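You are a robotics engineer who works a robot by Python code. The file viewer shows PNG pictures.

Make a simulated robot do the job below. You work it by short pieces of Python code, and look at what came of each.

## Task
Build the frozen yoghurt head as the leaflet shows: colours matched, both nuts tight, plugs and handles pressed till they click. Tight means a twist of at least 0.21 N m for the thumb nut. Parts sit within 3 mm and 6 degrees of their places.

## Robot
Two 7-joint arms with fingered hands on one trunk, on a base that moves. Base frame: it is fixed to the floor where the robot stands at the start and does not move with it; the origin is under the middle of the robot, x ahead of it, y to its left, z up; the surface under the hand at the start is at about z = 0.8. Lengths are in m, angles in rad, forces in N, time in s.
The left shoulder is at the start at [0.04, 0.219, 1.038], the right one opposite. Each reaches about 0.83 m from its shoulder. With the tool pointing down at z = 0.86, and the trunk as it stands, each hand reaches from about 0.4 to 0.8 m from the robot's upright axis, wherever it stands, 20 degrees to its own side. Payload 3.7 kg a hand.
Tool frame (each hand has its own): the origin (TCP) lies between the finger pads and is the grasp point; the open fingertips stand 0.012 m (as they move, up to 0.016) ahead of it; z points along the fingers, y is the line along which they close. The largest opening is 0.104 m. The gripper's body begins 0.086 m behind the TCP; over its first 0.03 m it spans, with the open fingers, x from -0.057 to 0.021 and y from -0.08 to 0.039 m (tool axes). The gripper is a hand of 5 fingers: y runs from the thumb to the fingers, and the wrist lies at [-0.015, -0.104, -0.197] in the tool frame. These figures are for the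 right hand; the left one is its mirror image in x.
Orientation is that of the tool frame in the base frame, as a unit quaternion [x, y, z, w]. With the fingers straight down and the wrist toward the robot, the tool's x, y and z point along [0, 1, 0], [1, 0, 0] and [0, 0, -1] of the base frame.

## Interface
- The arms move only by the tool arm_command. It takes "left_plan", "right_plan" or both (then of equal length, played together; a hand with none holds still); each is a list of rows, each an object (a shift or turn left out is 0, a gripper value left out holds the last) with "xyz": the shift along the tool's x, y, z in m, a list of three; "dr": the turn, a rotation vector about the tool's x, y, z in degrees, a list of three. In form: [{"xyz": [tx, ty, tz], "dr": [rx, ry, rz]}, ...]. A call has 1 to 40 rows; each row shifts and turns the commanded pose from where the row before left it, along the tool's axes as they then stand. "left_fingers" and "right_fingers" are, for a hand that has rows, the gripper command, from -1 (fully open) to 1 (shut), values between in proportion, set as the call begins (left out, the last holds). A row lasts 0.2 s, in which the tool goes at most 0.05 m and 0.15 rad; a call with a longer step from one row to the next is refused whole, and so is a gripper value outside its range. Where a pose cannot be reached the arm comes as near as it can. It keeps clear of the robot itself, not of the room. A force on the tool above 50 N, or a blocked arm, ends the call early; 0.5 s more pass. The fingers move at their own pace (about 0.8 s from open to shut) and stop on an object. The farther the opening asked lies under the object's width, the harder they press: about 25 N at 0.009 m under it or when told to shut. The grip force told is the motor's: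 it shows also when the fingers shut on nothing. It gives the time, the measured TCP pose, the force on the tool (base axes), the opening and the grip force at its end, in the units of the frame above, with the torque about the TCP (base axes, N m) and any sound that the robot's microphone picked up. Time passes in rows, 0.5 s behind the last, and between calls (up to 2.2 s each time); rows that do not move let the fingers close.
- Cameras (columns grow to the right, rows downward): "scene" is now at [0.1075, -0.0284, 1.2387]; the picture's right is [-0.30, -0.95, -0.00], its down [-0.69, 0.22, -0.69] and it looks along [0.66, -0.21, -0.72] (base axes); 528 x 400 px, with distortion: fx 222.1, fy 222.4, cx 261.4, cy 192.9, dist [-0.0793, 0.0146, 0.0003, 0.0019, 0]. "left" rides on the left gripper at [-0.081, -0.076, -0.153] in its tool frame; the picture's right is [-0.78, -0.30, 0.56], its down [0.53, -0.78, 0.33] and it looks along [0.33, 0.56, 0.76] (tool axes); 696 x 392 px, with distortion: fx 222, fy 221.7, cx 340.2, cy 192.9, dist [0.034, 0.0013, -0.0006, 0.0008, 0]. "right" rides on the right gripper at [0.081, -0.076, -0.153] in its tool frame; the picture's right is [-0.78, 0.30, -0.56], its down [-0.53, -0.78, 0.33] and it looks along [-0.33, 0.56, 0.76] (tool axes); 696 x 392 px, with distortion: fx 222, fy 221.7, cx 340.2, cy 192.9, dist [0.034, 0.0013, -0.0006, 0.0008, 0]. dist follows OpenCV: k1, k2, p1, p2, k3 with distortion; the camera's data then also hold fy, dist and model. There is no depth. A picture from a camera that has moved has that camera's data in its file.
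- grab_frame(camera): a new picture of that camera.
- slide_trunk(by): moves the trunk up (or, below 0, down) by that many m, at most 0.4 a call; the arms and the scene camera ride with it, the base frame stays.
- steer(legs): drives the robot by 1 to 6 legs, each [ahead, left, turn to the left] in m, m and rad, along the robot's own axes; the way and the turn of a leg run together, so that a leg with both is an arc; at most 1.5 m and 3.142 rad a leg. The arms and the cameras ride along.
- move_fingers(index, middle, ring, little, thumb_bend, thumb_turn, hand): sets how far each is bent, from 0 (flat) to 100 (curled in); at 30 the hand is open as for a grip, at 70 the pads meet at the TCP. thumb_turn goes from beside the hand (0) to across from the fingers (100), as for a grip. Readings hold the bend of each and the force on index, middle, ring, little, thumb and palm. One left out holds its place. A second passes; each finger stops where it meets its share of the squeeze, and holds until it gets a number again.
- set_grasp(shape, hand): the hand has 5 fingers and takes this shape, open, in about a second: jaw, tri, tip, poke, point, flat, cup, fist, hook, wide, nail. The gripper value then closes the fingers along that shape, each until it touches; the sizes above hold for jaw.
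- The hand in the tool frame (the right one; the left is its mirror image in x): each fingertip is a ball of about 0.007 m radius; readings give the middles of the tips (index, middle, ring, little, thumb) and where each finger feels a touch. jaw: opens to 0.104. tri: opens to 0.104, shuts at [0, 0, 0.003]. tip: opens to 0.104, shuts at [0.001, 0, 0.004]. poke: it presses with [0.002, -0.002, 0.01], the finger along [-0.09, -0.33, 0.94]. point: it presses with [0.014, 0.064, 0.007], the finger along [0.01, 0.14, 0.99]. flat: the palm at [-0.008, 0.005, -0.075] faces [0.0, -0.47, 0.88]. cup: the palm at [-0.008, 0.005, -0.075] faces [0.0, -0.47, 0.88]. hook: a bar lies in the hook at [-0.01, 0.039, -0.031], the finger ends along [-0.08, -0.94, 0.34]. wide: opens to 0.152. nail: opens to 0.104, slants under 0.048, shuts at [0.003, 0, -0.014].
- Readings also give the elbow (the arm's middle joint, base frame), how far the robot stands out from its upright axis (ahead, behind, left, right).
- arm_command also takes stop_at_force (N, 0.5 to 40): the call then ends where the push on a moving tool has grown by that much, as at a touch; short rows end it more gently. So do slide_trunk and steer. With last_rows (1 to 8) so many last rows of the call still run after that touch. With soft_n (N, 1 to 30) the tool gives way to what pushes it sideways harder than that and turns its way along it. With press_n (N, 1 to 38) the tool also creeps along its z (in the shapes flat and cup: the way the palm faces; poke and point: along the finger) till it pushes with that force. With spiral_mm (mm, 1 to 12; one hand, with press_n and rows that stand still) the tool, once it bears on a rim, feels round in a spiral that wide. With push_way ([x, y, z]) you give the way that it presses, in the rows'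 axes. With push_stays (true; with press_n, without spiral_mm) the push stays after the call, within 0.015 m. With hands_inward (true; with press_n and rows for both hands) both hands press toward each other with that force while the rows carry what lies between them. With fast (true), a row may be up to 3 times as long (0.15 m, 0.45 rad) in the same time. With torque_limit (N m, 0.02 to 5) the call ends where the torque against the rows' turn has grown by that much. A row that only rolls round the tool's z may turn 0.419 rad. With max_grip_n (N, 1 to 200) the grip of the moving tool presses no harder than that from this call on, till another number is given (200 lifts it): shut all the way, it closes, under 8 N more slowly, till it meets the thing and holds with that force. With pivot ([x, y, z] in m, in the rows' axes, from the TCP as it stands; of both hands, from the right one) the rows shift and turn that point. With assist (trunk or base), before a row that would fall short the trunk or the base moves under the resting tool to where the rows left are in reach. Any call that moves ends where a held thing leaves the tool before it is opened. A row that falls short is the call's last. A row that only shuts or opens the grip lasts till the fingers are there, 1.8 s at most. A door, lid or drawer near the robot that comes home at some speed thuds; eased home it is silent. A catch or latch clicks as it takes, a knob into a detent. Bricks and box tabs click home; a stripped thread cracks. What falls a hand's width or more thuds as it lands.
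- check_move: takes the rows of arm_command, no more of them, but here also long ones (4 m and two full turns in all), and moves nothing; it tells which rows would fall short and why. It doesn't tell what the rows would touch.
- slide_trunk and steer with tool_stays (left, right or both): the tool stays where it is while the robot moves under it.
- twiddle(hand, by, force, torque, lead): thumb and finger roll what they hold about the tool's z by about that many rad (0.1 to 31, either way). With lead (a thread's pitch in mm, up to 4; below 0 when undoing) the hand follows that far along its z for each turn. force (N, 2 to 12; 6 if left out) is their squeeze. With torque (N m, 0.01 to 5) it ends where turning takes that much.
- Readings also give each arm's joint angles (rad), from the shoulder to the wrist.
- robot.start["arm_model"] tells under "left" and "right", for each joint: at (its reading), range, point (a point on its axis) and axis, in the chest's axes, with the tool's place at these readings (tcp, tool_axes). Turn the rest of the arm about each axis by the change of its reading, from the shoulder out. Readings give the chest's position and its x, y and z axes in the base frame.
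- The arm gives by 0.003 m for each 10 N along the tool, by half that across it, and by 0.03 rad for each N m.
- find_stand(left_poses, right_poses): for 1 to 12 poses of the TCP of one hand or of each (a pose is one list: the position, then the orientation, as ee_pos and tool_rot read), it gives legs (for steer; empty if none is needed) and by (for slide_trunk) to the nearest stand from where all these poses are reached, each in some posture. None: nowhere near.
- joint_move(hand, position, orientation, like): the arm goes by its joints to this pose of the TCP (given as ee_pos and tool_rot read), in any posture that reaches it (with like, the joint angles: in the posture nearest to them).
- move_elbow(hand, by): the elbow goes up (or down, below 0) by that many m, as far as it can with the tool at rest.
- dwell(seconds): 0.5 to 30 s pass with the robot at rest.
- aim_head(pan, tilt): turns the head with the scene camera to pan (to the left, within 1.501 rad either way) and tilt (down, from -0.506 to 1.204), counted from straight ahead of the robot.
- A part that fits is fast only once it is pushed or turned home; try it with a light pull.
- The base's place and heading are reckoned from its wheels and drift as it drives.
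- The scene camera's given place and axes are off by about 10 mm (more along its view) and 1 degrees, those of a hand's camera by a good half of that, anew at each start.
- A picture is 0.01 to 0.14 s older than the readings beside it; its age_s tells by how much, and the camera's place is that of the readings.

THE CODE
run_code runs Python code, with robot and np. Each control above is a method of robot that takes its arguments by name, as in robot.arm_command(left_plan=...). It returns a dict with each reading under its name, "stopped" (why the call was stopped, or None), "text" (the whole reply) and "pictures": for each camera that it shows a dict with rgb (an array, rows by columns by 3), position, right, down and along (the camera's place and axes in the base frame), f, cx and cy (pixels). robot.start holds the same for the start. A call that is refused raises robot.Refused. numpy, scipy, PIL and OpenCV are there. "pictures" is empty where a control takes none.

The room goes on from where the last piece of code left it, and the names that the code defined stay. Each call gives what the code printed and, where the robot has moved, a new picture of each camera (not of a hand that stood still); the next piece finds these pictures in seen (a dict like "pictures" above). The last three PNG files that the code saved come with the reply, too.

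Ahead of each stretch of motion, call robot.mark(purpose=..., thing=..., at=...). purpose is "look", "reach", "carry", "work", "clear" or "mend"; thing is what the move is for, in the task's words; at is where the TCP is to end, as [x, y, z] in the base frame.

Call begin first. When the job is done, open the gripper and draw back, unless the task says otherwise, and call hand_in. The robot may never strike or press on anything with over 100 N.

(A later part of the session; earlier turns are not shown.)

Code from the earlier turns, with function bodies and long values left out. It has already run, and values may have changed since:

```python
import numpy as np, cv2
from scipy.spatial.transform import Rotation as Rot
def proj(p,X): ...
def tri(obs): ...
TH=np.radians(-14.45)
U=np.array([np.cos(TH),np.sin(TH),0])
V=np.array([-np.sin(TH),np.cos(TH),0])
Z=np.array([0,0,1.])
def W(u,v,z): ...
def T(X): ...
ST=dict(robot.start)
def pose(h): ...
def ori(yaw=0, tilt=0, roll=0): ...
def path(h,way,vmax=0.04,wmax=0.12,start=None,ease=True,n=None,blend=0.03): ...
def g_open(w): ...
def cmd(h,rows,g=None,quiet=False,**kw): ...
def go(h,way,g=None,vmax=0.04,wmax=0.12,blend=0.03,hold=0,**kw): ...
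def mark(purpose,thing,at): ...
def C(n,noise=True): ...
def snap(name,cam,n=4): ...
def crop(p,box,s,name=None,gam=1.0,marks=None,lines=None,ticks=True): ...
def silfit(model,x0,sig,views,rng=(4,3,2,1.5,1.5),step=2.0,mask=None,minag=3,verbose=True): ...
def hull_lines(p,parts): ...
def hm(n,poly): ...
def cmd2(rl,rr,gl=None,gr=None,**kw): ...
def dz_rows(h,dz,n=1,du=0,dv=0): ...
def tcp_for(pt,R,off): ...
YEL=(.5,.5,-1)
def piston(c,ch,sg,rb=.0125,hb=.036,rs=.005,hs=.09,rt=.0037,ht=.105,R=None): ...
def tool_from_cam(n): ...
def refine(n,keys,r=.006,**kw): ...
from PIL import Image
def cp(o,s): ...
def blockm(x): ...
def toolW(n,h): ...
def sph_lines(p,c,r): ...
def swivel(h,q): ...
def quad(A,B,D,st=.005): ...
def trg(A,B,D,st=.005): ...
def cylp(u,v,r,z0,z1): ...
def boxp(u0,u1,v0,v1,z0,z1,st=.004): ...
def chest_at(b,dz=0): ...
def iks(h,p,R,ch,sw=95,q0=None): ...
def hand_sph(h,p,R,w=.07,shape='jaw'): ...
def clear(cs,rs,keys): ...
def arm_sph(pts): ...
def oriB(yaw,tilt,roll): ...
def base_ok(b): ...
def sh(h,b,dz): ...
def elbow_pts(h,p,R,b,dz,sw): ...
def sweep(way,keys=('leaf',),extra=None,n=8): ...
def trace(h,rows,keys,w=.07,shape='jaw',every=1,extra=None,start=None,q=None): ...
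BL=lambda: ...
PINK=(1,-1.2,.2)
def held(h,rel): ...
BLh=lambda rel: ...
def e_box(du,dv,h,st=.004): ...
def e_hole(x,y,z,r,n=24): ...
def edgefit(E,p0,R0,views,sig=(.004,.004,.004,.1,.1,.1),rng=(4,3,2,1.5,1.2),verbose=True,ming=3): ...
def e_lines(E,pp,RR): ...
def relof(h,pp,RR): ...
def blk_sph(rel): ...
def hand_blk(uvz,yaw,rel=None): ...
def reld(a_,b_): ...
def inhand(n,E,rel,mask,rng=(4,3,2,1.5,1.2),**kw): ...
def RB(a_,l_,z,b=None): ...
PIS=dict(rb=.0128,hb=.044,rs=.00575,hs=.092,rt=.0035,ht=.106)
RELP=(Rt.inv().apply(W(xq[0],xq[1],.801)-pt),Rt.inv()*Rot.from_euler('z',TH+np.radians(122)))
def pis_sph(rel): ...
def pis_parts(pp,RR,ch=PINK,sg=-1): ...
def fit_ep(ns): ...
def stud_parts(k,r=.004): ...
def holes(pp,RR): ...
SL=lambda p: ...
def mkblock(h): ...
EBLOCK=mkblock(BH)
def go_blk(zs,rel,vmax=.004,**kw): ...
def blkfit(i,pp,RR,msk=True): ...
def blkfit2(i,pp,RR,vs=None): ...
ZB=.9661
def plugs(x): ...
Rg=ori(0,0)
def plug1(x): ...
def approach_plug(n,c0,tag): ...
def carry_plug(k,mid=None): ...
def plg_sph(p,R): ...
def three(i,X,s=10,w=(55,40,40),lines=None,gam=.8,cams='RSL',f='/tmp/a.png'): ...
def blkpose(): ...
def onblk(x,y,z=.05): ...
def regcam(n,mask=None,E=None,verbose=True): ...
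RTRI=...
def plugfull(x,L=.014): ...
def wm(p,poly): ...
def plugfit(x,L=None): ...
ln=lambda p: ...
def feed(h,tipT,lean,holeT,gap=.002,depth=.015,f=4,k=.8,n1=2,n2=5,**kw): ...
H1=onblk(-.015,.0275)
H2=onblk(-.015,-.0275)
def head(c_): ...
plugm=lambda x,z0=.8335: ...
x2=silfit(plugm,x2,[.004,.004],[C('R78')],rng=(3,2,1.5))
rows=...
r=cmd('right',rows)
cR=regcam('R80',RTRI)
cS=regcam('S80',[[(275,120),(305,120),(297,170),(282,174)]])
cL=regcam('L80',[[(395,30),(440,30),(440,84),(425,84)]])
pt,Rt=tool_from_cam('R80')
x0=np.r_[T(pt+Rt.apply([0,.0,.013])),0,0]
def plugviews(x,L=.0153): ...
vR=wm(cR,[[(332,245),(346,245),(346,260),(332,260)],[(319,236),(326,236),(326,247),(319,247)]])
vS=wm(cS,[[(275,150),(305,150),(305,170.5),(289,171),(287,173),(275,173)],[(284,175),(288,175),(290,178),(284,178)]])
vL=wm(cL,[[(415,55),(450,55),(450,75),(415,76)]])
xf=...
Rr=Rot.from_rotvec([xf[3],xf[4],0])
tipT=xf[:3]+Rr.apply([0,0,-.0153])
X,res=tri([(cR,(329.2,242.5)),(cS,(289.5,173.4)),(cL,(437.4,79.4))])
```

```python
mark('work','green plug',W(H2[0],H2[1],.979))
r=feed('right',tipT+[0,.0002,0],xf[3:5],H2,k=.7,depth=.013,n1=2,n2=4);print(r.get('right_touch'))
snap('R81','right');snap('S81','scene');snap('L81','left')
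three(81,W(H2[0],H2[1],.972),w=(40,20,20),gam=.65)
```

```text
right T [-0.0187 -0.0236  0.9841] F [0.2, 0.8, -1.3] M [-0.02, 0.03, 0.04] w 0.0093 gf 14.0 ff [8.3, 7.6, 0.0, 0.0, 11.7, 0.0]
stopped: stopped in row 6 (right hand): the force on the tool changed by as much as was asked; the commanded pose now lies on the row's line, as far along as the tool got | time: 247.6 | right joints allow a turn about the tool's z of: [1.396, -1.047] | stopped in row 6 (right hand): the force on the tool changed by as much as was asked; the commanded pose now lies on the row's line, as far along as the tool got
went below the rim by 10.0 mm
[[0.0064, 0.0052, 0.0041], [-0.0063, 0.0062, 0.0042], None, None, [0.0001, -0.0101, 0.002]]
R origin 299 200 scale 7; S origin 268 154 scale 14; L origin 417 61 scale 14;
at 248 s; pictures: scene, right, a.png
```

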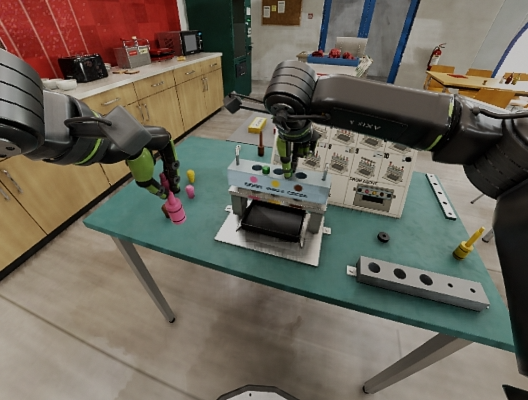

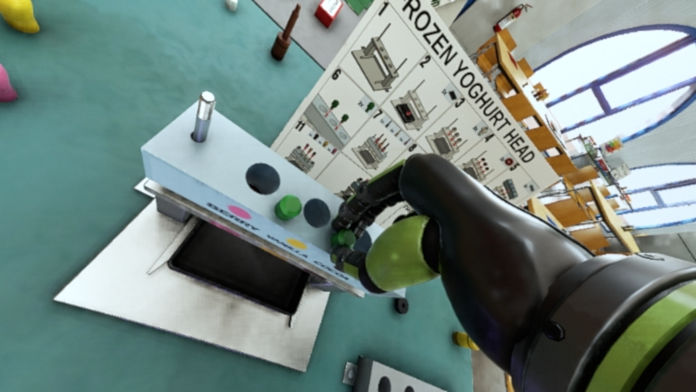

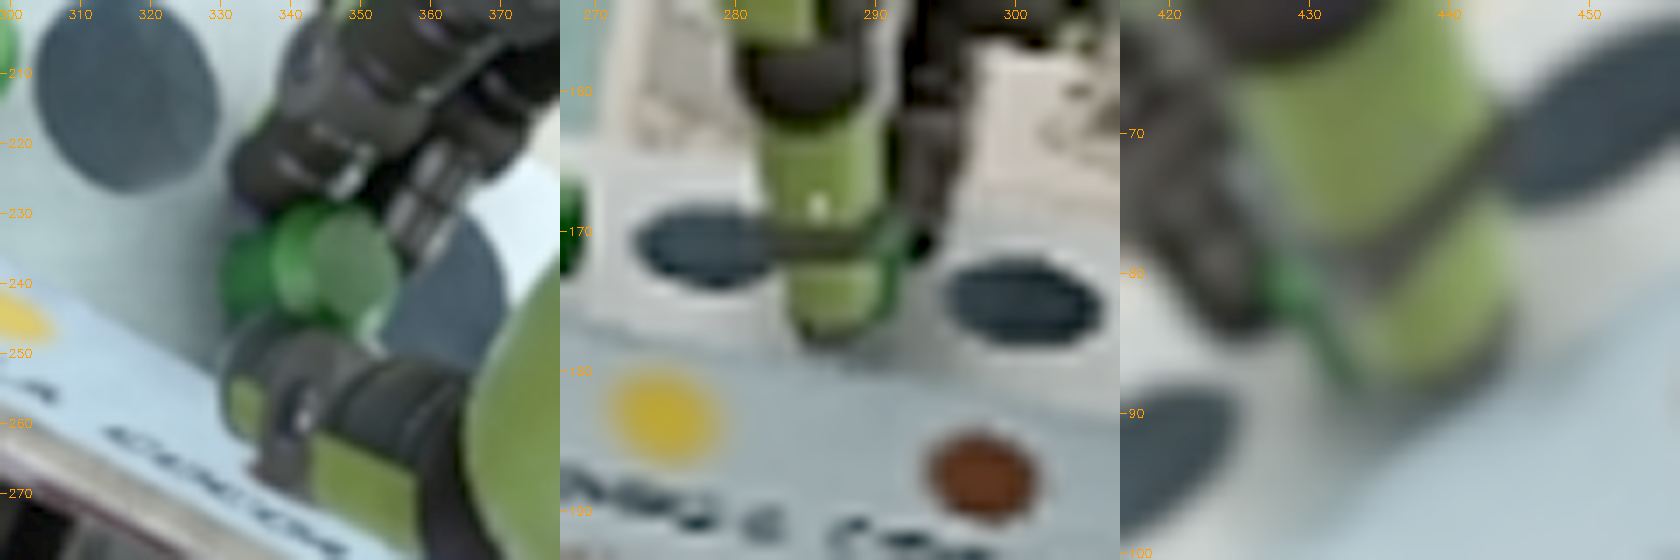

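```python
r=cmd('right',[{}]+dz_rows('right',.021,1),g=g_open(.028),quiet=True)
r=cmd('right',[{}],g=1.0,max_grip_n=20);print(ST['right_fingertips'])
snap('R82','right');cR=regcam('R82',RTRI);cR.pop('mask')
z2=silfit(lambda x:head((x[0],x[1],x[2])),[H2[0],H2[1],ZB+.006],[.00005,.00005,.003],[wm(cR,[[(336,200),(380,200),(380,280),(325,280),(330,246)]])],step=1.)
three(82,W(H2[0],H2[1],.98),w=(40,),gam=.65,cams='R')
t=np.array(ST['right_fingertips'])[[0,1,4]];print(t.mean(0))
```

```text
right T [-0.0195 -0.0222  1.0066] F [-0.2, 0.1, 0.3] M [0.04, 0.0, -0.01] w 0.0 gf 19.3 ff [0.1, 0.0, 0.0, 0.0, 0.0, 0.0]
stopped: None | time: 250.6 | right joints allow a turn about the tool's z of: [1.396, -1.047]
[[0.0073, 0.0028, 0.0039], [-0.0099, 0.0022, 0.0035], [-0.0241, -0.0066, -0.0567], [-0.036, -0.0081, -0.062], [-0.001, -0.0063, 0.0039]]
R82 shift [ 1.5 -1.1  0.2] rot [ 0.   -0.07  0.1 ]
fit [-0.0188 -0.0258  0.9714] 
  sd [0.     0.     0.0003] pts 34 inl 27
R origin 292 202 scale 7; 
[-0.0012 -0.0004  0.0038]
at 251 s; pictures: scene, right, a.png
```

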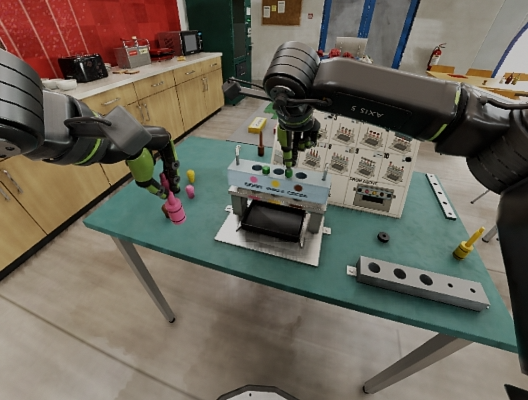

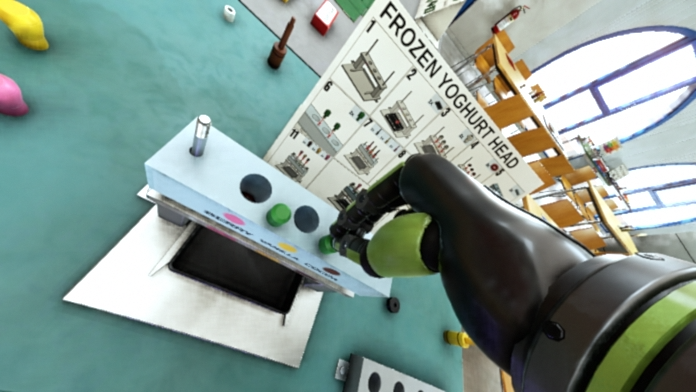

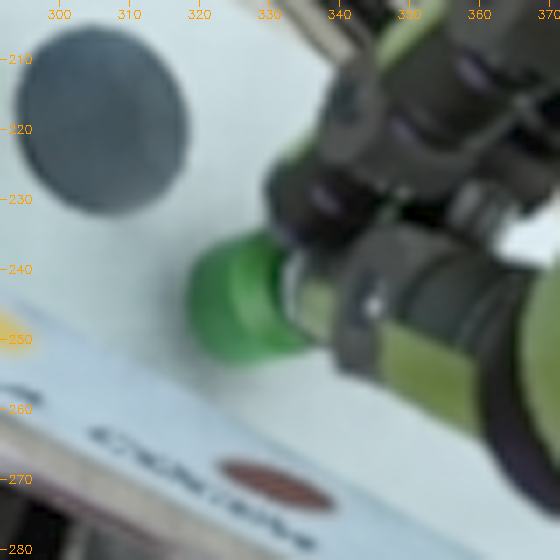

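```python
r=cmd('right',dz_rows('right',-.007,1,dv=-.001)+dz_rows('right',-.024,5),stop_at_force=24);print(r.get('right_touch'),ST['right_fingertips'],r.get('heard'))
snap('R83','right');snap('S83','scene');snap('L83','left')
cR=regcam('R83',RTRI);cR.pop('mask')
z2=silfit(lambda x:head((x[0],x[1],x[2])),[H2[0],H2[1],ZB+.002],[.00005,.00005,.003],[wm(cR,[[(333,200),(380,200),(380,280),(325,280),(329,246)]])],step=1.)
z1=silfit(lambda x:head((x[0],x[1],x[2])),[H1[0],H1[1],ZB+.002],[.00005,.00005,.003],[cR],step=1.)
three(83,W(-.019,0,.975),w=(56,28,35),gam=.65)
```

```text
right T [-0.0179 -0.0234  0.9922] F [0.2, -0.4, 4.1] M [0.02, -0.01, 0.0] w 0.0 gf 15.0 ff [0.0, 0.0, 0.1, 0.0, 0.0, 0.0]
stopped: stopped in row 6 (right hand): the force on the tool changed by as much as was asked; the commanded pose now lies on the row's line, as far along as the tool got | time: 252.8 | right joints allow a turn about the tool's z of: [1.396, -1.047] | heard: snap | stopped in row 6 (right hand): the force on the tool changed by as much as was asked; the commanded pose now lies on the row's line, as far along as the tool got
None [[0.0104, 0.0014, 0.0047], [-0.0092, -0.0024, 0.0018], [-0.025, -0.0048, -0.0631], [-0.0355, -0.0073, -0.0679], [0.0003, 0.0051, -0.0013]] snap
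R83 shift [ 0.2 -0.  -0.4] rot [0.05 0.   0.12]
fit [-0.0187 -0.0258  0.9679] 
  sd [0.     0.     0.0003] pts 17 inl 14
fit [-0.019   0.0293  0.9686] 
  sd [0.     0.     0.0002] pts 78 inl 45
R origin 257 171 scale 5; S origin 249 143 scale 10; L origin 385 57 scale 8;
at 253 s; pictures: scene, right, a.png
```

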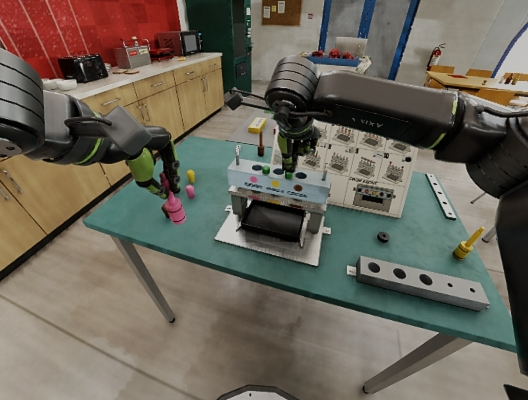

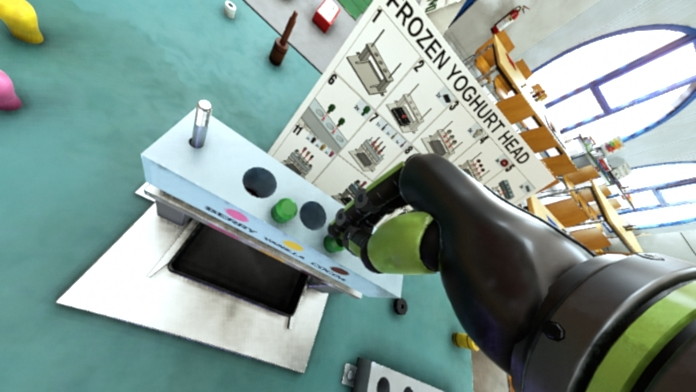

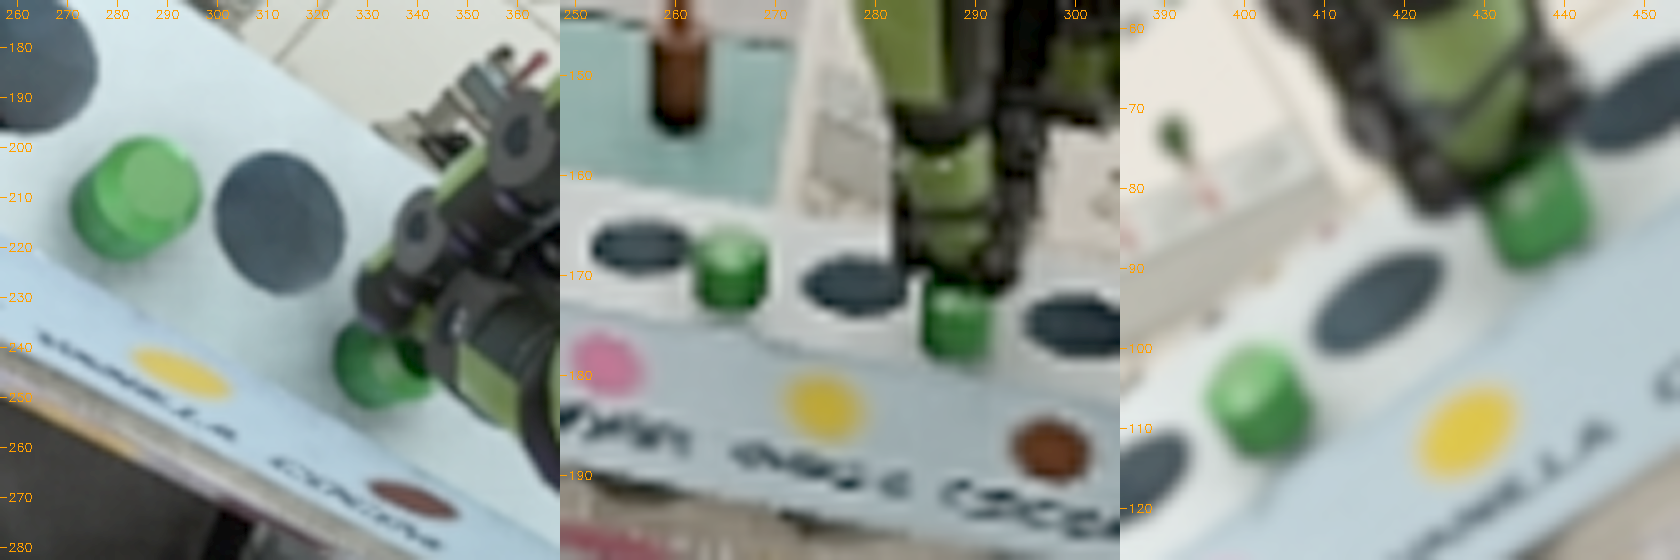

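```python
p,R=pose('right');mark('clear','green plug',p+Z*.04)
r=go('right',[(p+Z*.04-U*.01,Rg)],g=g_open(.036))
snap('R84','right');snap('S84','scene');snap('L84','left')
cR=regcam('R84',RTRI);cR.pop('mask');cS=regcam('S84');cL=regcam('L84')
for nm,vs in(('R',[cR]),('S',[cS]),('L',[cL])):
    for Hh in(H1,H2):
        z=silfit(lambda x:head((x[0],x[1],x[2])),[Hh[0],Hh[1],ZB+.002],[.00005,.00005,.003],vs,step=1.,verbose=False);print(nm,np.round((z[2]-ZB)*1000,1),end='; ')
ln=lambda p:hull_lines(p,head(H1+[0,0,.002])+head(H2+[0,0,.002]))
ims=[]
for p,w_,s_ in((cR,40,7),(cS,20,14),(cL,28,10)):
    uv=proj(p,W(-.019,.002,.975)).astype(int);ims.append(np.vstack([crop(p,(uv[0]-w_,uv[1]-w_*3//4,uv[0]+w_,uv[1]+w_*3//4),s_,None,gam=.7,lines=l_) for l_ in(None,ln(p))]))
Image.fromarray(np.hstack(ims)).save('/tmp/a.png')
```

```text
right T [-0.028  -0.0231  1.0303] F [0.0, -0.8, 0.6] M [0.0, 0.0, 0.02] w 0.0324 gf 0.1 ff [0.0, 0.0, 0.1, 0.0, 0.1, 0.0]
stopped: None | time: 253.7 | right joints allow a turn about the tool's z of: [1.396, -1.047]
R84 shift [ 0.4 -1.3 -1.1] rot [-0.06 -0.07  0.1 ]
S84 shift [ 0.3 -0.7  0.2] rot [0.02 0.03 0.01]
L84 shift [ 0.3 -2.1  0.3] rot [-0.02  0.06 -0.02]
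R 2.8; R 1.4; S 1.8; S 0.4; L 1.6; L 0.4;
at 254 s; pictures: scene, right, a.png
```

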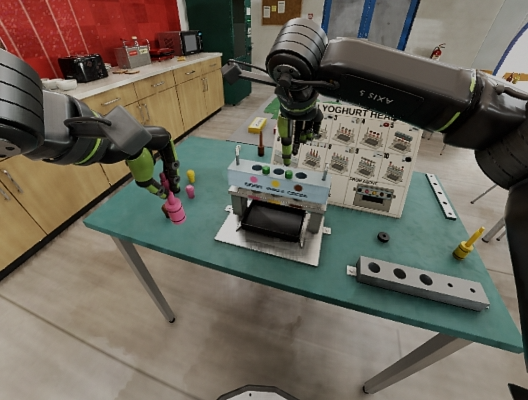

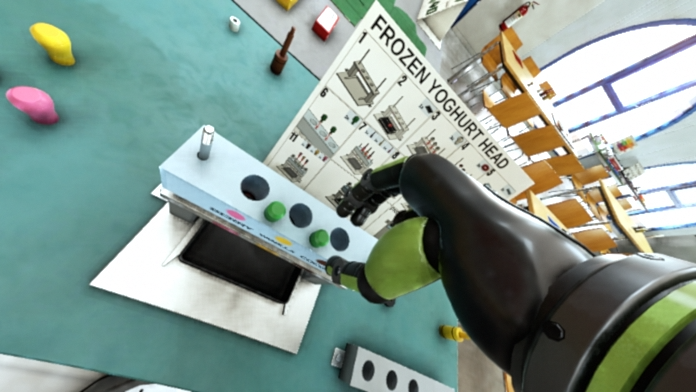

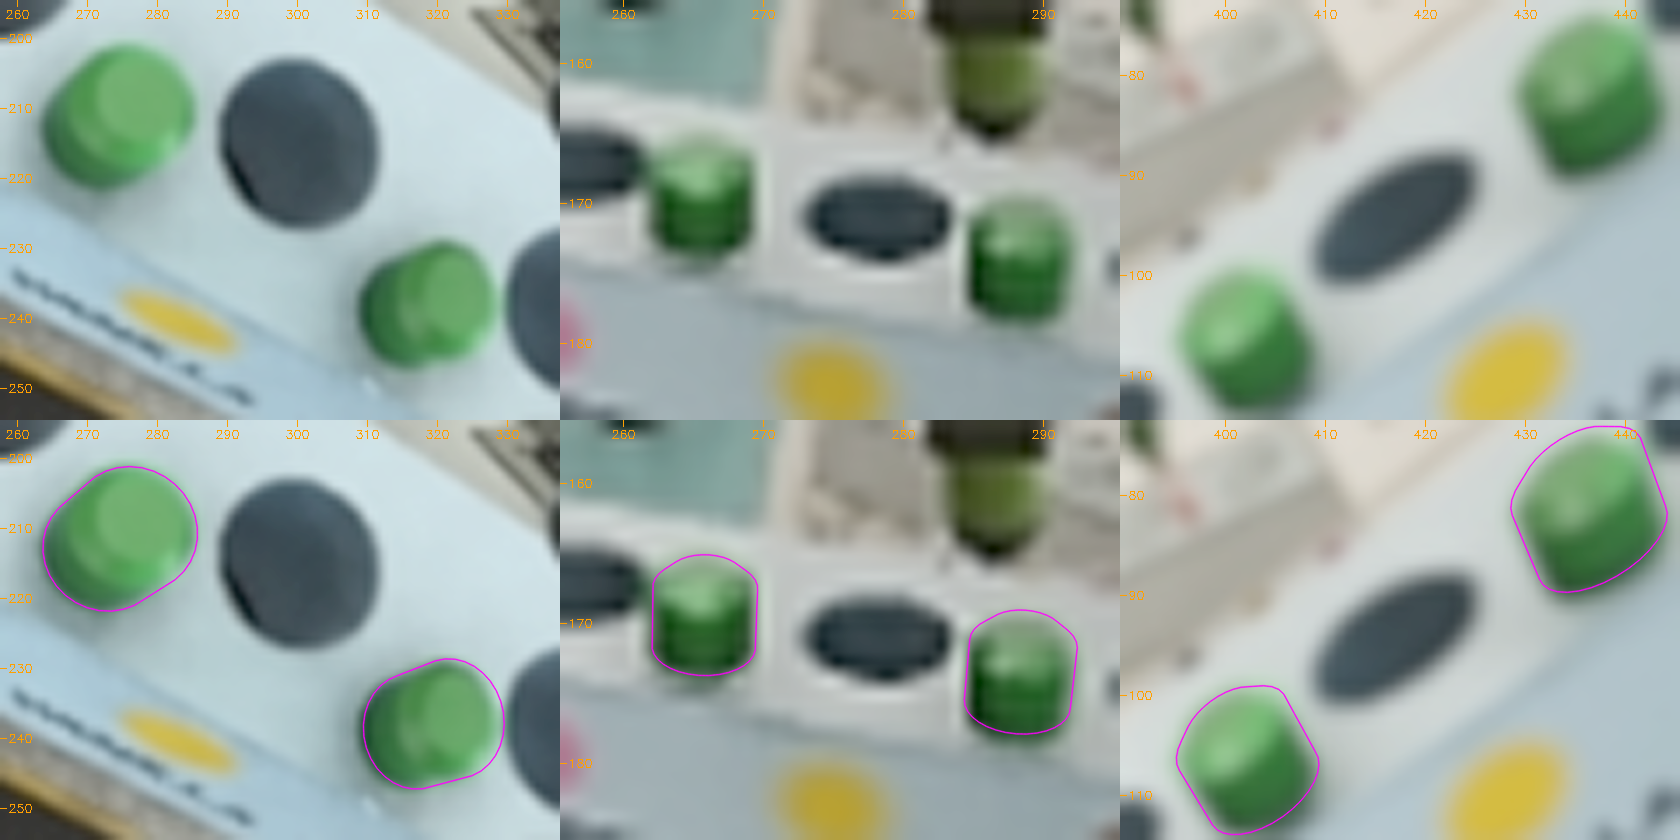

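```python
p,R=pose('right');pt,Rt=tool_from_cam('R84');corr=(cR['position']-C('R84')['position'])+(pt-p)
tg=W(H1[0]+.0004,H1[1]+.0012,1.003)-corr
mark('work','green plug',tg-Z*.01)
r=go('right',[(tg+Z*.015,Rg),(tg,Rg)],g=1.0,vmax=.02,blend=.015,hold=1,quiet=True)
r=cmd('right',dz_rows('right',-.024,5),stop_at_force=22);print(r.get('heard'),ST['right_fingertips'])
snap('R85','right')
three(85,W(-.019,.02,.975),w=(56,),gam=.65,cams='R')
```

```text
right T [-0.0175  0.0322  0.9931] F [0.0, 0.7, 5.1] M [-0.03, 0.02, -0.01] w 0.0 gf 6.1 ff [0.0, 0.0, 0.1, 0.0, 0.1, 0.1]
stopped: stopped in row 5 (right hand): the force on the tool changed by as much as was asked; the commanded pose now lies on the row's line, as far along as the tool got | time: 257.4 | right joints allow a turn about the tool's z of: [1.047, -1.047] | stopped in row 5 (right hand): the force on the tool changed by as much as was asked; the commanded pose now lies on the row's line, as far along as the tool got
None [[0.0078, 0.0026, 0.0037], [-0.0088, 0.0015, 0.0021], [-0.0249, -0.007, -0.0591], [-0.0358, -0.0087, -0.0652], [-0.0005, -0.0065, 0.0026]]
R origin 287 190 scale 5;
at 257 s; pictures: scene, right, a.png
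```

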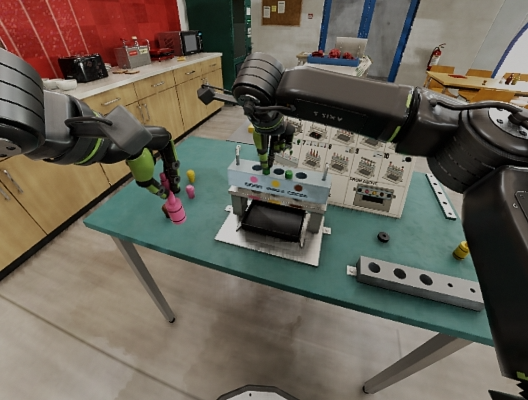

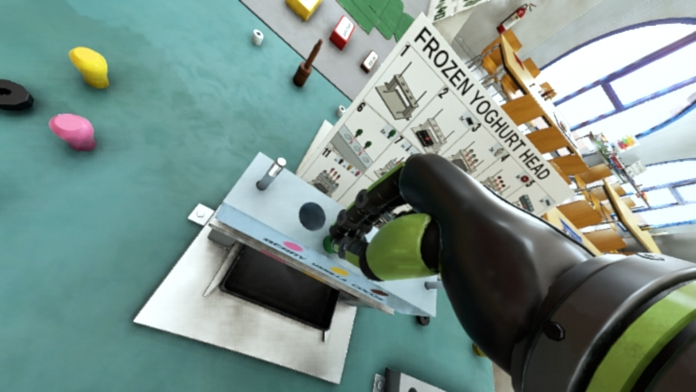

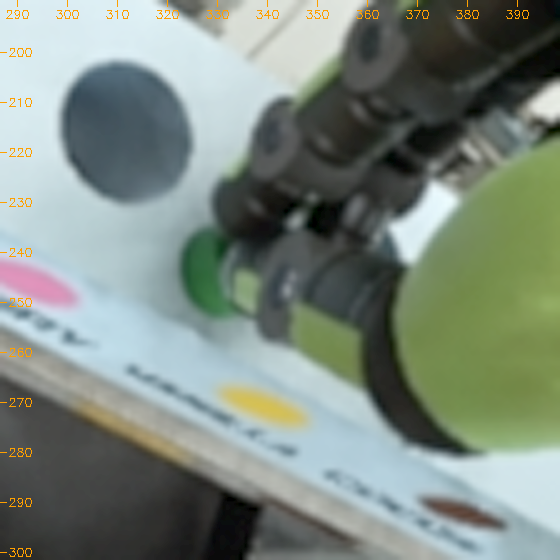

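```python
snap('S85','scene');snap('L85','left');refine('S85',[]);refine('L85',[])
LTRI2=[[(0,260),(130,240),(260,152),(300,160),(350,205),(358,228),(350,236),(356,250),(350,262),(315,284),(262,275),(200,391),(0,391)]]
def pis_fit(pp,RR,views,ch,sg,sig=(.003,.003,.002,.06,.06),rng=(4,3,2,1.5)):
    ax0=(Rot.from_euler('z',-TH)*RR).apply(Z);l0=np.array([-ax0[1],ax0[0]])
    def mdl(x): Rr=Rot.from_rotvec([x[3],x[4],0]);return piston(x[:3],ch,sg,R=Rr,**PIS)
    x=silfit(mdl,np.r_[T(pp),l0],sig,views,rng=rng,step=1.5);return x,mdl(x)
pt,Rt=tool_from_cam('L85');pp,RR=pt+Rt.apply(RELP[0]),Rt*RELP[1]
uv=proj(C('S85'),pp+Z*.08)
xP,parts=pis_fit(pp,RR,[hm('L85',LTRI2),hm('S85',[[(uv[0]-25,uv[1]-40),(uv[0]+25,uv[1]-40),(uv[0]+25,uv[1]+7),(uv[0]-25,uv[1]+9)]])],PINK,-1);print(np.degrees(xP[3:]),T(pp))
three(85,pp+Z*.04,w=(40,28),cams='LS',lines=lambda p:hull_lines(p,parts))
xY=silfit(lambda x:piston((x[0],x[1],.801),YEL,-1,**PIS),[.0103,-.4837],[.004,.004],[C('S84'),hm('R77',RTRI),hm('R78',RTRI),C('S51')])
ims=[]
for n in['S84','R77','S51']:
    p=C(n);uv=proj(p,W(*xY,.85)).astype(int);ims.append(crop(p,(uv[0]-45,uv[1]-40,uv[0]+45,uv[1]+40),6,None,lines=hull_lines(p,piston((*xY,.801),YEL,-1,**PIS))))
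Image.fromarray(np.hstack(ims)).save('/tmp/b.png');print(YEL)
```

```text
S85 refined on 11 [ 0.1 -0.1 -0.  -0.2 -0.  -0.2]
L85 refined on 2 [-0.2 -0.6 -0.1 -0.5  0.3 -1.2]
fit [-0.2231  0.1381  0.9693  0.032  -0.086 ] 
  sd [0.0003 0.0003 0.0007 0.0095 0.009 ] pts 107 inl 91
[ 1.8336 -4.9253] [-0.2259  0.1371  0.9667]
L origin 322 206 scale 7; S origin 145 176 scale 10; 
fit [ 0.0109 -0.4835] 
  sd [0.0002 0.0001] pts 207 inl 177
(0.5, 0.5, -1)
at 257 s; pictures: a.png, b.png
```

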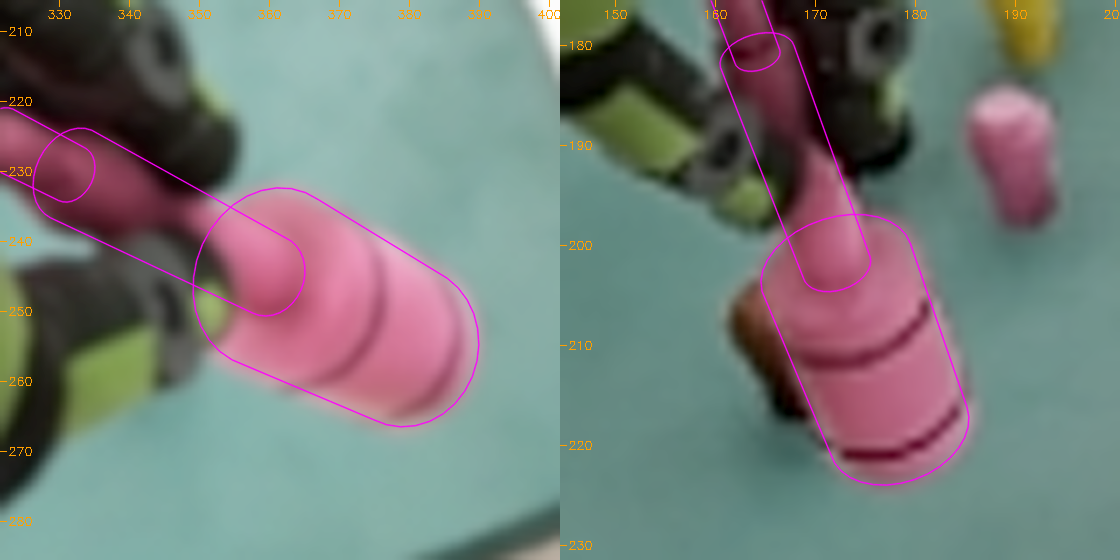

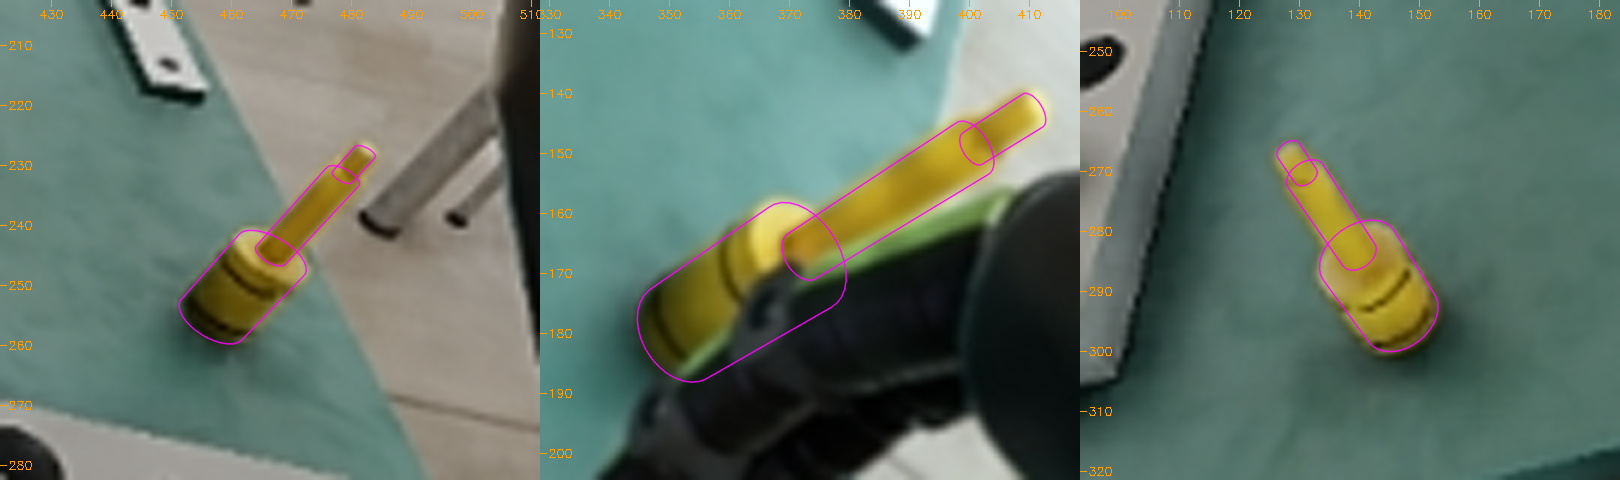

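```python
def rel_from_fit(x,pt,Rt): 
    RR=Rot.from_euler('z',TH)*Rot.from_rotvec([x[3],x[4],0]);return (Rt.inv().apply(W(*x[:3])-pt),Rt.inv()*RR)
def upright(rel,uvz,yaw):
    """hand pose, nearest to ori(yaw), that holds the part upright with its foot at uvz"""
    R0=ori(yaw);a_=R0.apply(rel[1].apply(Z));ax=np.cross(a_,Z);s_=np.linalg.norm(ax);R=Rot.from_rotvec(ax/max(s_,1e-9)*np.arcsin(s_))*R0
    return W(*uvz)-R.apply(rel[0]),R
RELP=rel_from_fit(xP,pt,Rt)
B1,B2,B3=[onblk(0,y) for y in(.055,0,-.055)]
Ry=ori(-10,0);p,R=pose('right')
wr=[(p+Z*.05,R),(W(-.06,-.10,1.055),ori(-3)),(W(-.01,-.36,1.02),ori(-8)),(W(*xY,.965),Ry),(W(*xY,.93),Ry)]
rr=path('right',wr,blend=.04)
wl=[upright(RELP,(-.06,.072,1.0),0),upright(RELP,(B1[0],B1[1],.992),0),upright(RELP,(B1[0],B1[1],.976),0)]
rl=path('left',wl,vmax=.03,blend=.02);rl=[{}]*(len(rr)-len(rl))+rl;print(len(rr),len(rl))
def states(h,rows):
    p,R=pose(h);o=[]
    for rw in rows: p=p+R.apply(rw.get('xyz',[0,0,0]));R=R*Rot.from_rotvec(np.radians(rw.get('dr',[0,0,0])));o.append((p,R))
    return o
def hh(rl,rr):
    o=[]
    for a_,b_ in zip(states('left',rl),states('right',rr)):
        cl,r1=hand_sph('left',*a_,.03,'tri');cr,r2=hand_sph('right',*b_,.04,'tri');o.append((np.linalg.norm(cl[:,None]-cr[None],axis=2)-r1[:,None]-r2[None]).min())
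    print('hand to hand',np.round(o,2))
hh(rl,rr);trace('left',rl,['studs','block'],w=.012,shape='tri',every=3,extra=pis_sph(RELP));trace('right',rr,['studs','yel','leaf'],w=.036,shape='tri',every=3)
```

```text
17 17
hand to hand [0.07 0.08 0.09 0.1  0.13 0.16 0.19 0.2  0.21 0.22 0.23 0.25 0.27 0.29 0.32 0.33 0.33]
0 [-0.229  0.135  1.049] [ 2.16  1.04 -1.38  2.36  1.52 -1.5   1.17] e 0.000 {'studs': (0.194, 16), 'block': (0.178, 35)}
3 [-0.229  0.135  1.049] [ 2.16  1.04 -1.38  2.36  1.52 -1.5   1.17] e 0.000 {'studs': (0.194, 16), 'block': (0.178, 35)}
6 [-0.229  0.135  1.049] [ 2.16  1.04 -1.38  2.36  1.52 -1.5   1.17] e 0.000 {'studs': (0.194, 16), 'block': (0.178, 35)}
9 [-0.163  0.111  1.061] [ 2.02  0.82 -1.33  2.12  1.43 -1.52  1.1 ] e 0.000 {'studs': (0.135, 16), 'block': (0.115, 35)}
12 [-0.083  0.082  1.075] [ 1.97  0.59 -1.34  1.77  1.38 -1.49  0.97] e 0.000 {'studs': (0.065, 35), 'block': (0.048, 35)}
15 [-0.005  0.058  1.067] [ 1.91  0.38 -1.37  1.43  1.32 -1.41  0.83] e 0.000 {'studs': (0.034, 35), 'block': (0.012, 35)}
16 [-0.004  0.058  1.056] [ 1.89  0.39 -1.38  1.46  1.3  -1.4   0.85] e 0.000 {'studs': (0.035, 35), 'block': (0.001, 35)}
0 [-0.017  0.032  1.013] [ 1.97  0.15 -1.57  1.37 -1.85  1.63 -1.71] e 0.000 {'studs': (0.057, 15), 'yel': (0.309, 34), 'leaf': (0.181, 16)}
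3 [-0.044 -0.051  1.051] [ 2.08  0.39 -1.55  1.64 -1.74  1.72 -1.66] e 0.000 {'studs': (0.048, 18), 'yel': (0.295, 34), 'leaf': (0.223, 16)}
6 [-0.048 -0.164  1.046] [ 2.22  0.72 -1.69  1.89 -1.66  1.65 -1.71] e 0.000 {'studs': (0.05, 15), 'yel': (0.294, 34), 'leaf': (0.225, 16)}
9 [-0.026 -0.279  1.031] [ 2.5   1.   -2.08  1.96 -1.63  1.46 -1.91] e 0.000 {'studs': (0.155, 15), 'yel': (0.208, 22), 'leaf': (0.198, 16)}
12 [-0.005 -0.391  1.006] [ 2.86  1.18 -2.57  1.91 -1.65  1.3  -2.16] e 0.000 {'studs': (0.223, 10), 'yel': (0.109, 18), 'leaf': (0.171, 16)}
15 [ 0.011 -0.483  0.949] [ 2.83  1.48 -2.57  1.82 -1.84  1.32 -2.4 ] e 0.000 {'studs': (0.269, 10), 'yel': (0.032, 18), 'leaf': (0.175, 16)}
16 [ 0.011 -0.484  0.93 ] [ 2.8   1.51 -2.57  1.84 -1.88  1.29 -2.39] e 0.000 {'studs': (0.264, 10), 'yel': (0.017, 12), 'leaf': (0.168, 16)}
at 257 s; pictures: none, as the robot has not moved
```

```python
print(robot.check_move(left_plan=rl,right_plan=rr)['text'].split('\n')[0])
mark('carry','pink piston',upright(RELP,(B1[0],B1[1],.9176),0)[0])
r=cmd2(rl,rr,None,g_open(.036))
snap('R86','right');snap('S86','scene');snap('L86','left')
cS=regcam('S86',[[(240,120),(272,120),(268,168),(248,168)]]);cL=regcam('L86',LTRI2+[[(345,225),(395,240),(395,275),(345,270)]])
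pt,Rt=tool_from_cam('L86');pp,RR=pt+Rt.apply(RELP[0]),Rt*RELP[1]
uv=proj(cS,pp+Z*.08)
xP,parts=pis_fit(pp,RR,[wm(cL,LTRI2),wm(cS,[[(uv[0]-25,uv[1]-40),(uv[0]+25,uv[1]-40),(uv[0]+25,uv[1]+6),(uv[0]-25,uv[1]+6)]])],PINK,-1);print(np.degrees(xP[3:]),'foot - bore mm',np.round((xP[:3]-B1)*1000,1))
def views(cams,X,ws,lines=None,gam=.75,f='/tmp/a.png'):
    ims=[]
    for p,w_ in zip(cams,ws):
        uv=proj(p,X).astype(int);H_,W_=p['rgb'].shape[:2];x0=int(np.clip(uv[0]-w_,0,W_-2*w_));y0=int(np.clip(uv[1]-w_,0,H_-2*w_));sc=max(1,int(640/(2*w_)))
        im=crop(p,(x0,y0,x0+2*w_,y0+2*w_),sc,None,gam=gam,lines=lines(p) if lines else None);print('origin',x0,y0,'scale',sc,end='; ');o=np.zeros((640,640,3),np.uint8);o[:im.shape[0],:im.shape[1]]=im;ims.append(o)
    Image.fromarray(np.hstack(ims)).save(f);print()
views([cL,cS],W(B1[0],B1[1],.99),(64,32),lambda p:hull_lines(p,parts)+e_lines(EBLOCK[12:],*blkpose()))
```

```text
every row is in reach
left T [-0.0016  0.0561  1.0556] F [0.6, -0.2, -0.2] M [-0.01, 0.0, -0.01] w 0.0018 gf 10.0 ff [4.6, 9.9, 0.0, 0.0, 9.4, 0.1]
right T [ 0.011  -0.4844  0.9279] F [-0.7, -0.2, 0.6] M [-0.03, -0.03, -0.01] w 0.0359 gf 0.0 ff [0.0, 0.0, 0.0, 0.0, 0.0, 0.0]
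stopped: None | time: 261.9 | left joints allow a turn about the tool's z of: [1.571, -1.745] | right joints allow a turn about the tool's z of: [2.269, -0.349]
S86 shift [ 0.7 -0.6 -0.1] rot [0.03 0.07 0.01]
L86 shift [ 0.3 -0.9  0.7] rot [-0.01 -0.11  0.09]
fit [-0.0023  0.0572  0.9744  0.0087  0.0144] 
  sd [0.0002 0.0002 0.0005 0.0073 0.0086] pts 100 inl 93
[0.5001 0.8239] foot - bore mm [1.9 0.4 8.3]
origin 309 189 scale 5; origin 223 127 scale 10;
at 262 s; pictures: scene, right, left, a.png
```

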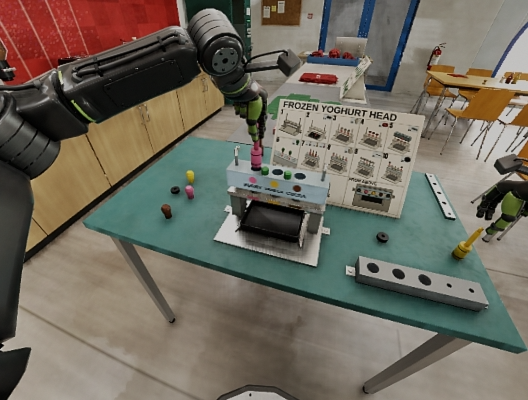

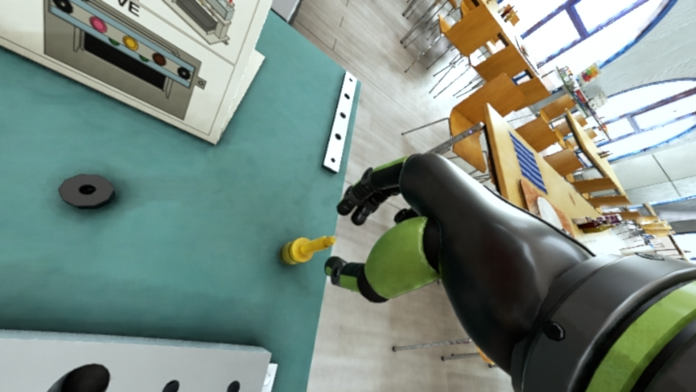

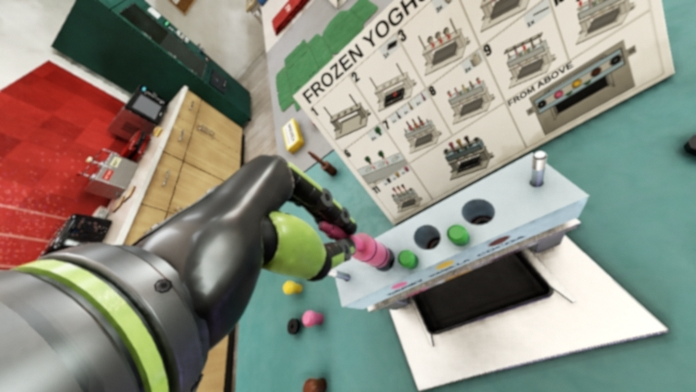

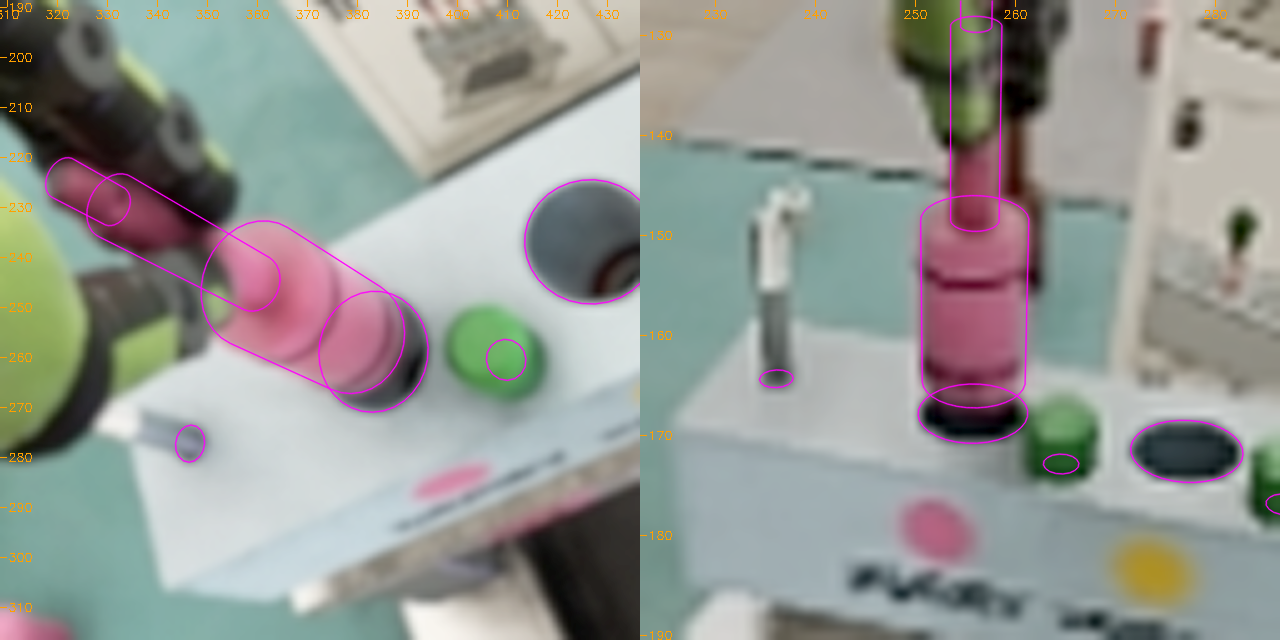

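```python
RTRI3=[[(334,205),(345,188),(372,165),(415,148),(445,152),(560,230),(695,260),(695,391),(500,391),(470,352),(438,285),(385,304),(360,296),(322,276),(322,256),(362,256),(380,228),(355,228)]]
xY=silfit(lambda x:piston((x[0],x[1],.801),YEL,-1,**PIS),xY,[.004,.004],[hm('R86',RTRI3)])
pt,Rt=tool_from_cam('R86');p,R=pose('right')
tgtR=tcp_for((xY[0],xY[1],.880),Ry,[-.0003,-.0003,.0035])+(p-pt);print(T(tgtR))
def feed_rows(h,tipT,lean,holeT,gap=.002,depth=.05,k=.8,n1=2,n2=10):
    p,R=pose(h);D=Rot.from_rotvec(-k*(U*lean[0]+V*lean[1]));off=D.apply(p-W(*tipT));R1=D*R
    w1=(W(*holeT)+Z*gap+off,R1);w2=(w1[0]-Z*(gap+depth),R1)
    return path(h,[w1],n=n1,ease=False)+path(h,[w2],n=n2,start=w1,ease=False),w1[0][2]-gap
rl,z0=feed_rows('left',xP[:3],xP[3:],B1,depth=.052,n2=11)
w1=(tgtR+Z*.035,Ry);rr=path('right',[w1],n=2,ease=False)+path('right',[(tgtR,Ry)],n=7,start=w1,ease=False)+[{}]*4
r=cmd2(rl,rr,stop_at_force=3);print('depth mm',round((z0-pose('left')[0][2])*1000,1))
snap('R87','right');snap('S87','scene');snap('L87','left')
xY=silfit(lambda x:piston((x[0],x[1],.801),YEL,-1,**PIS),xY,[.004,.004],[hm('R87',RTRI3)]);pt,Rt=tool_from_cam('R87');print('stem in right tool',np.round(Rt.inv().apply(W(*xY,.880)-pt),4))
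views([C('L87'),C('S87')],W(B1[0],B1[1],.98),(64,32))
```

```text
fit [ 0.0098 -0.4847] 
  sd [0.0001 0.0002] pts 65 inl 53
[ 0.0116 -0.4834  0.8835]
left T [-0.0053  0.0556  0.9996] F [-0.4, 0.1, 1.5] M [0.02, -0.02, 0.03] w 0.0018 gf 9.9 ff [4.6, 10.1, 0.1, 0.0, 9.8, 0.1]
right T [ 0.0104 -0.4842  0.8831] F [0.9, 0.3, -0.5] M [-0.03, 0.01, 0.05] w 0.0359 gf 0.0 ff [0.0, 0.0, 0.0, 0.0, 0.0, 0.1]
stopped: stopped in row 13 (left hand): the force on the tool changed by as much as was asked; the commanded pose now lies on the row's line, as far along as the tool got | time: 265.2 | left joints allow a turn about the tool's z of: [1.92, -1.92] | right joints allow a turn about the tool's z of: [2.793, -0.349] | stopped in row 13 (left hand): the force on the tool changed by as much as was asked; the commanded pose now lies on the row's line, as far along as the tool got
depth mm 47.7
fit [ 0.0111 -0.4848] 
  sd [0.0001 0.0001] pts 78 inl 68
stem in right tool [ 0.0003 -0.0002  0.0029]
origin 286 175 scale 5; origin 224 130 scale 10;
at 265 s; pictures: scene, right, left, a.png
```

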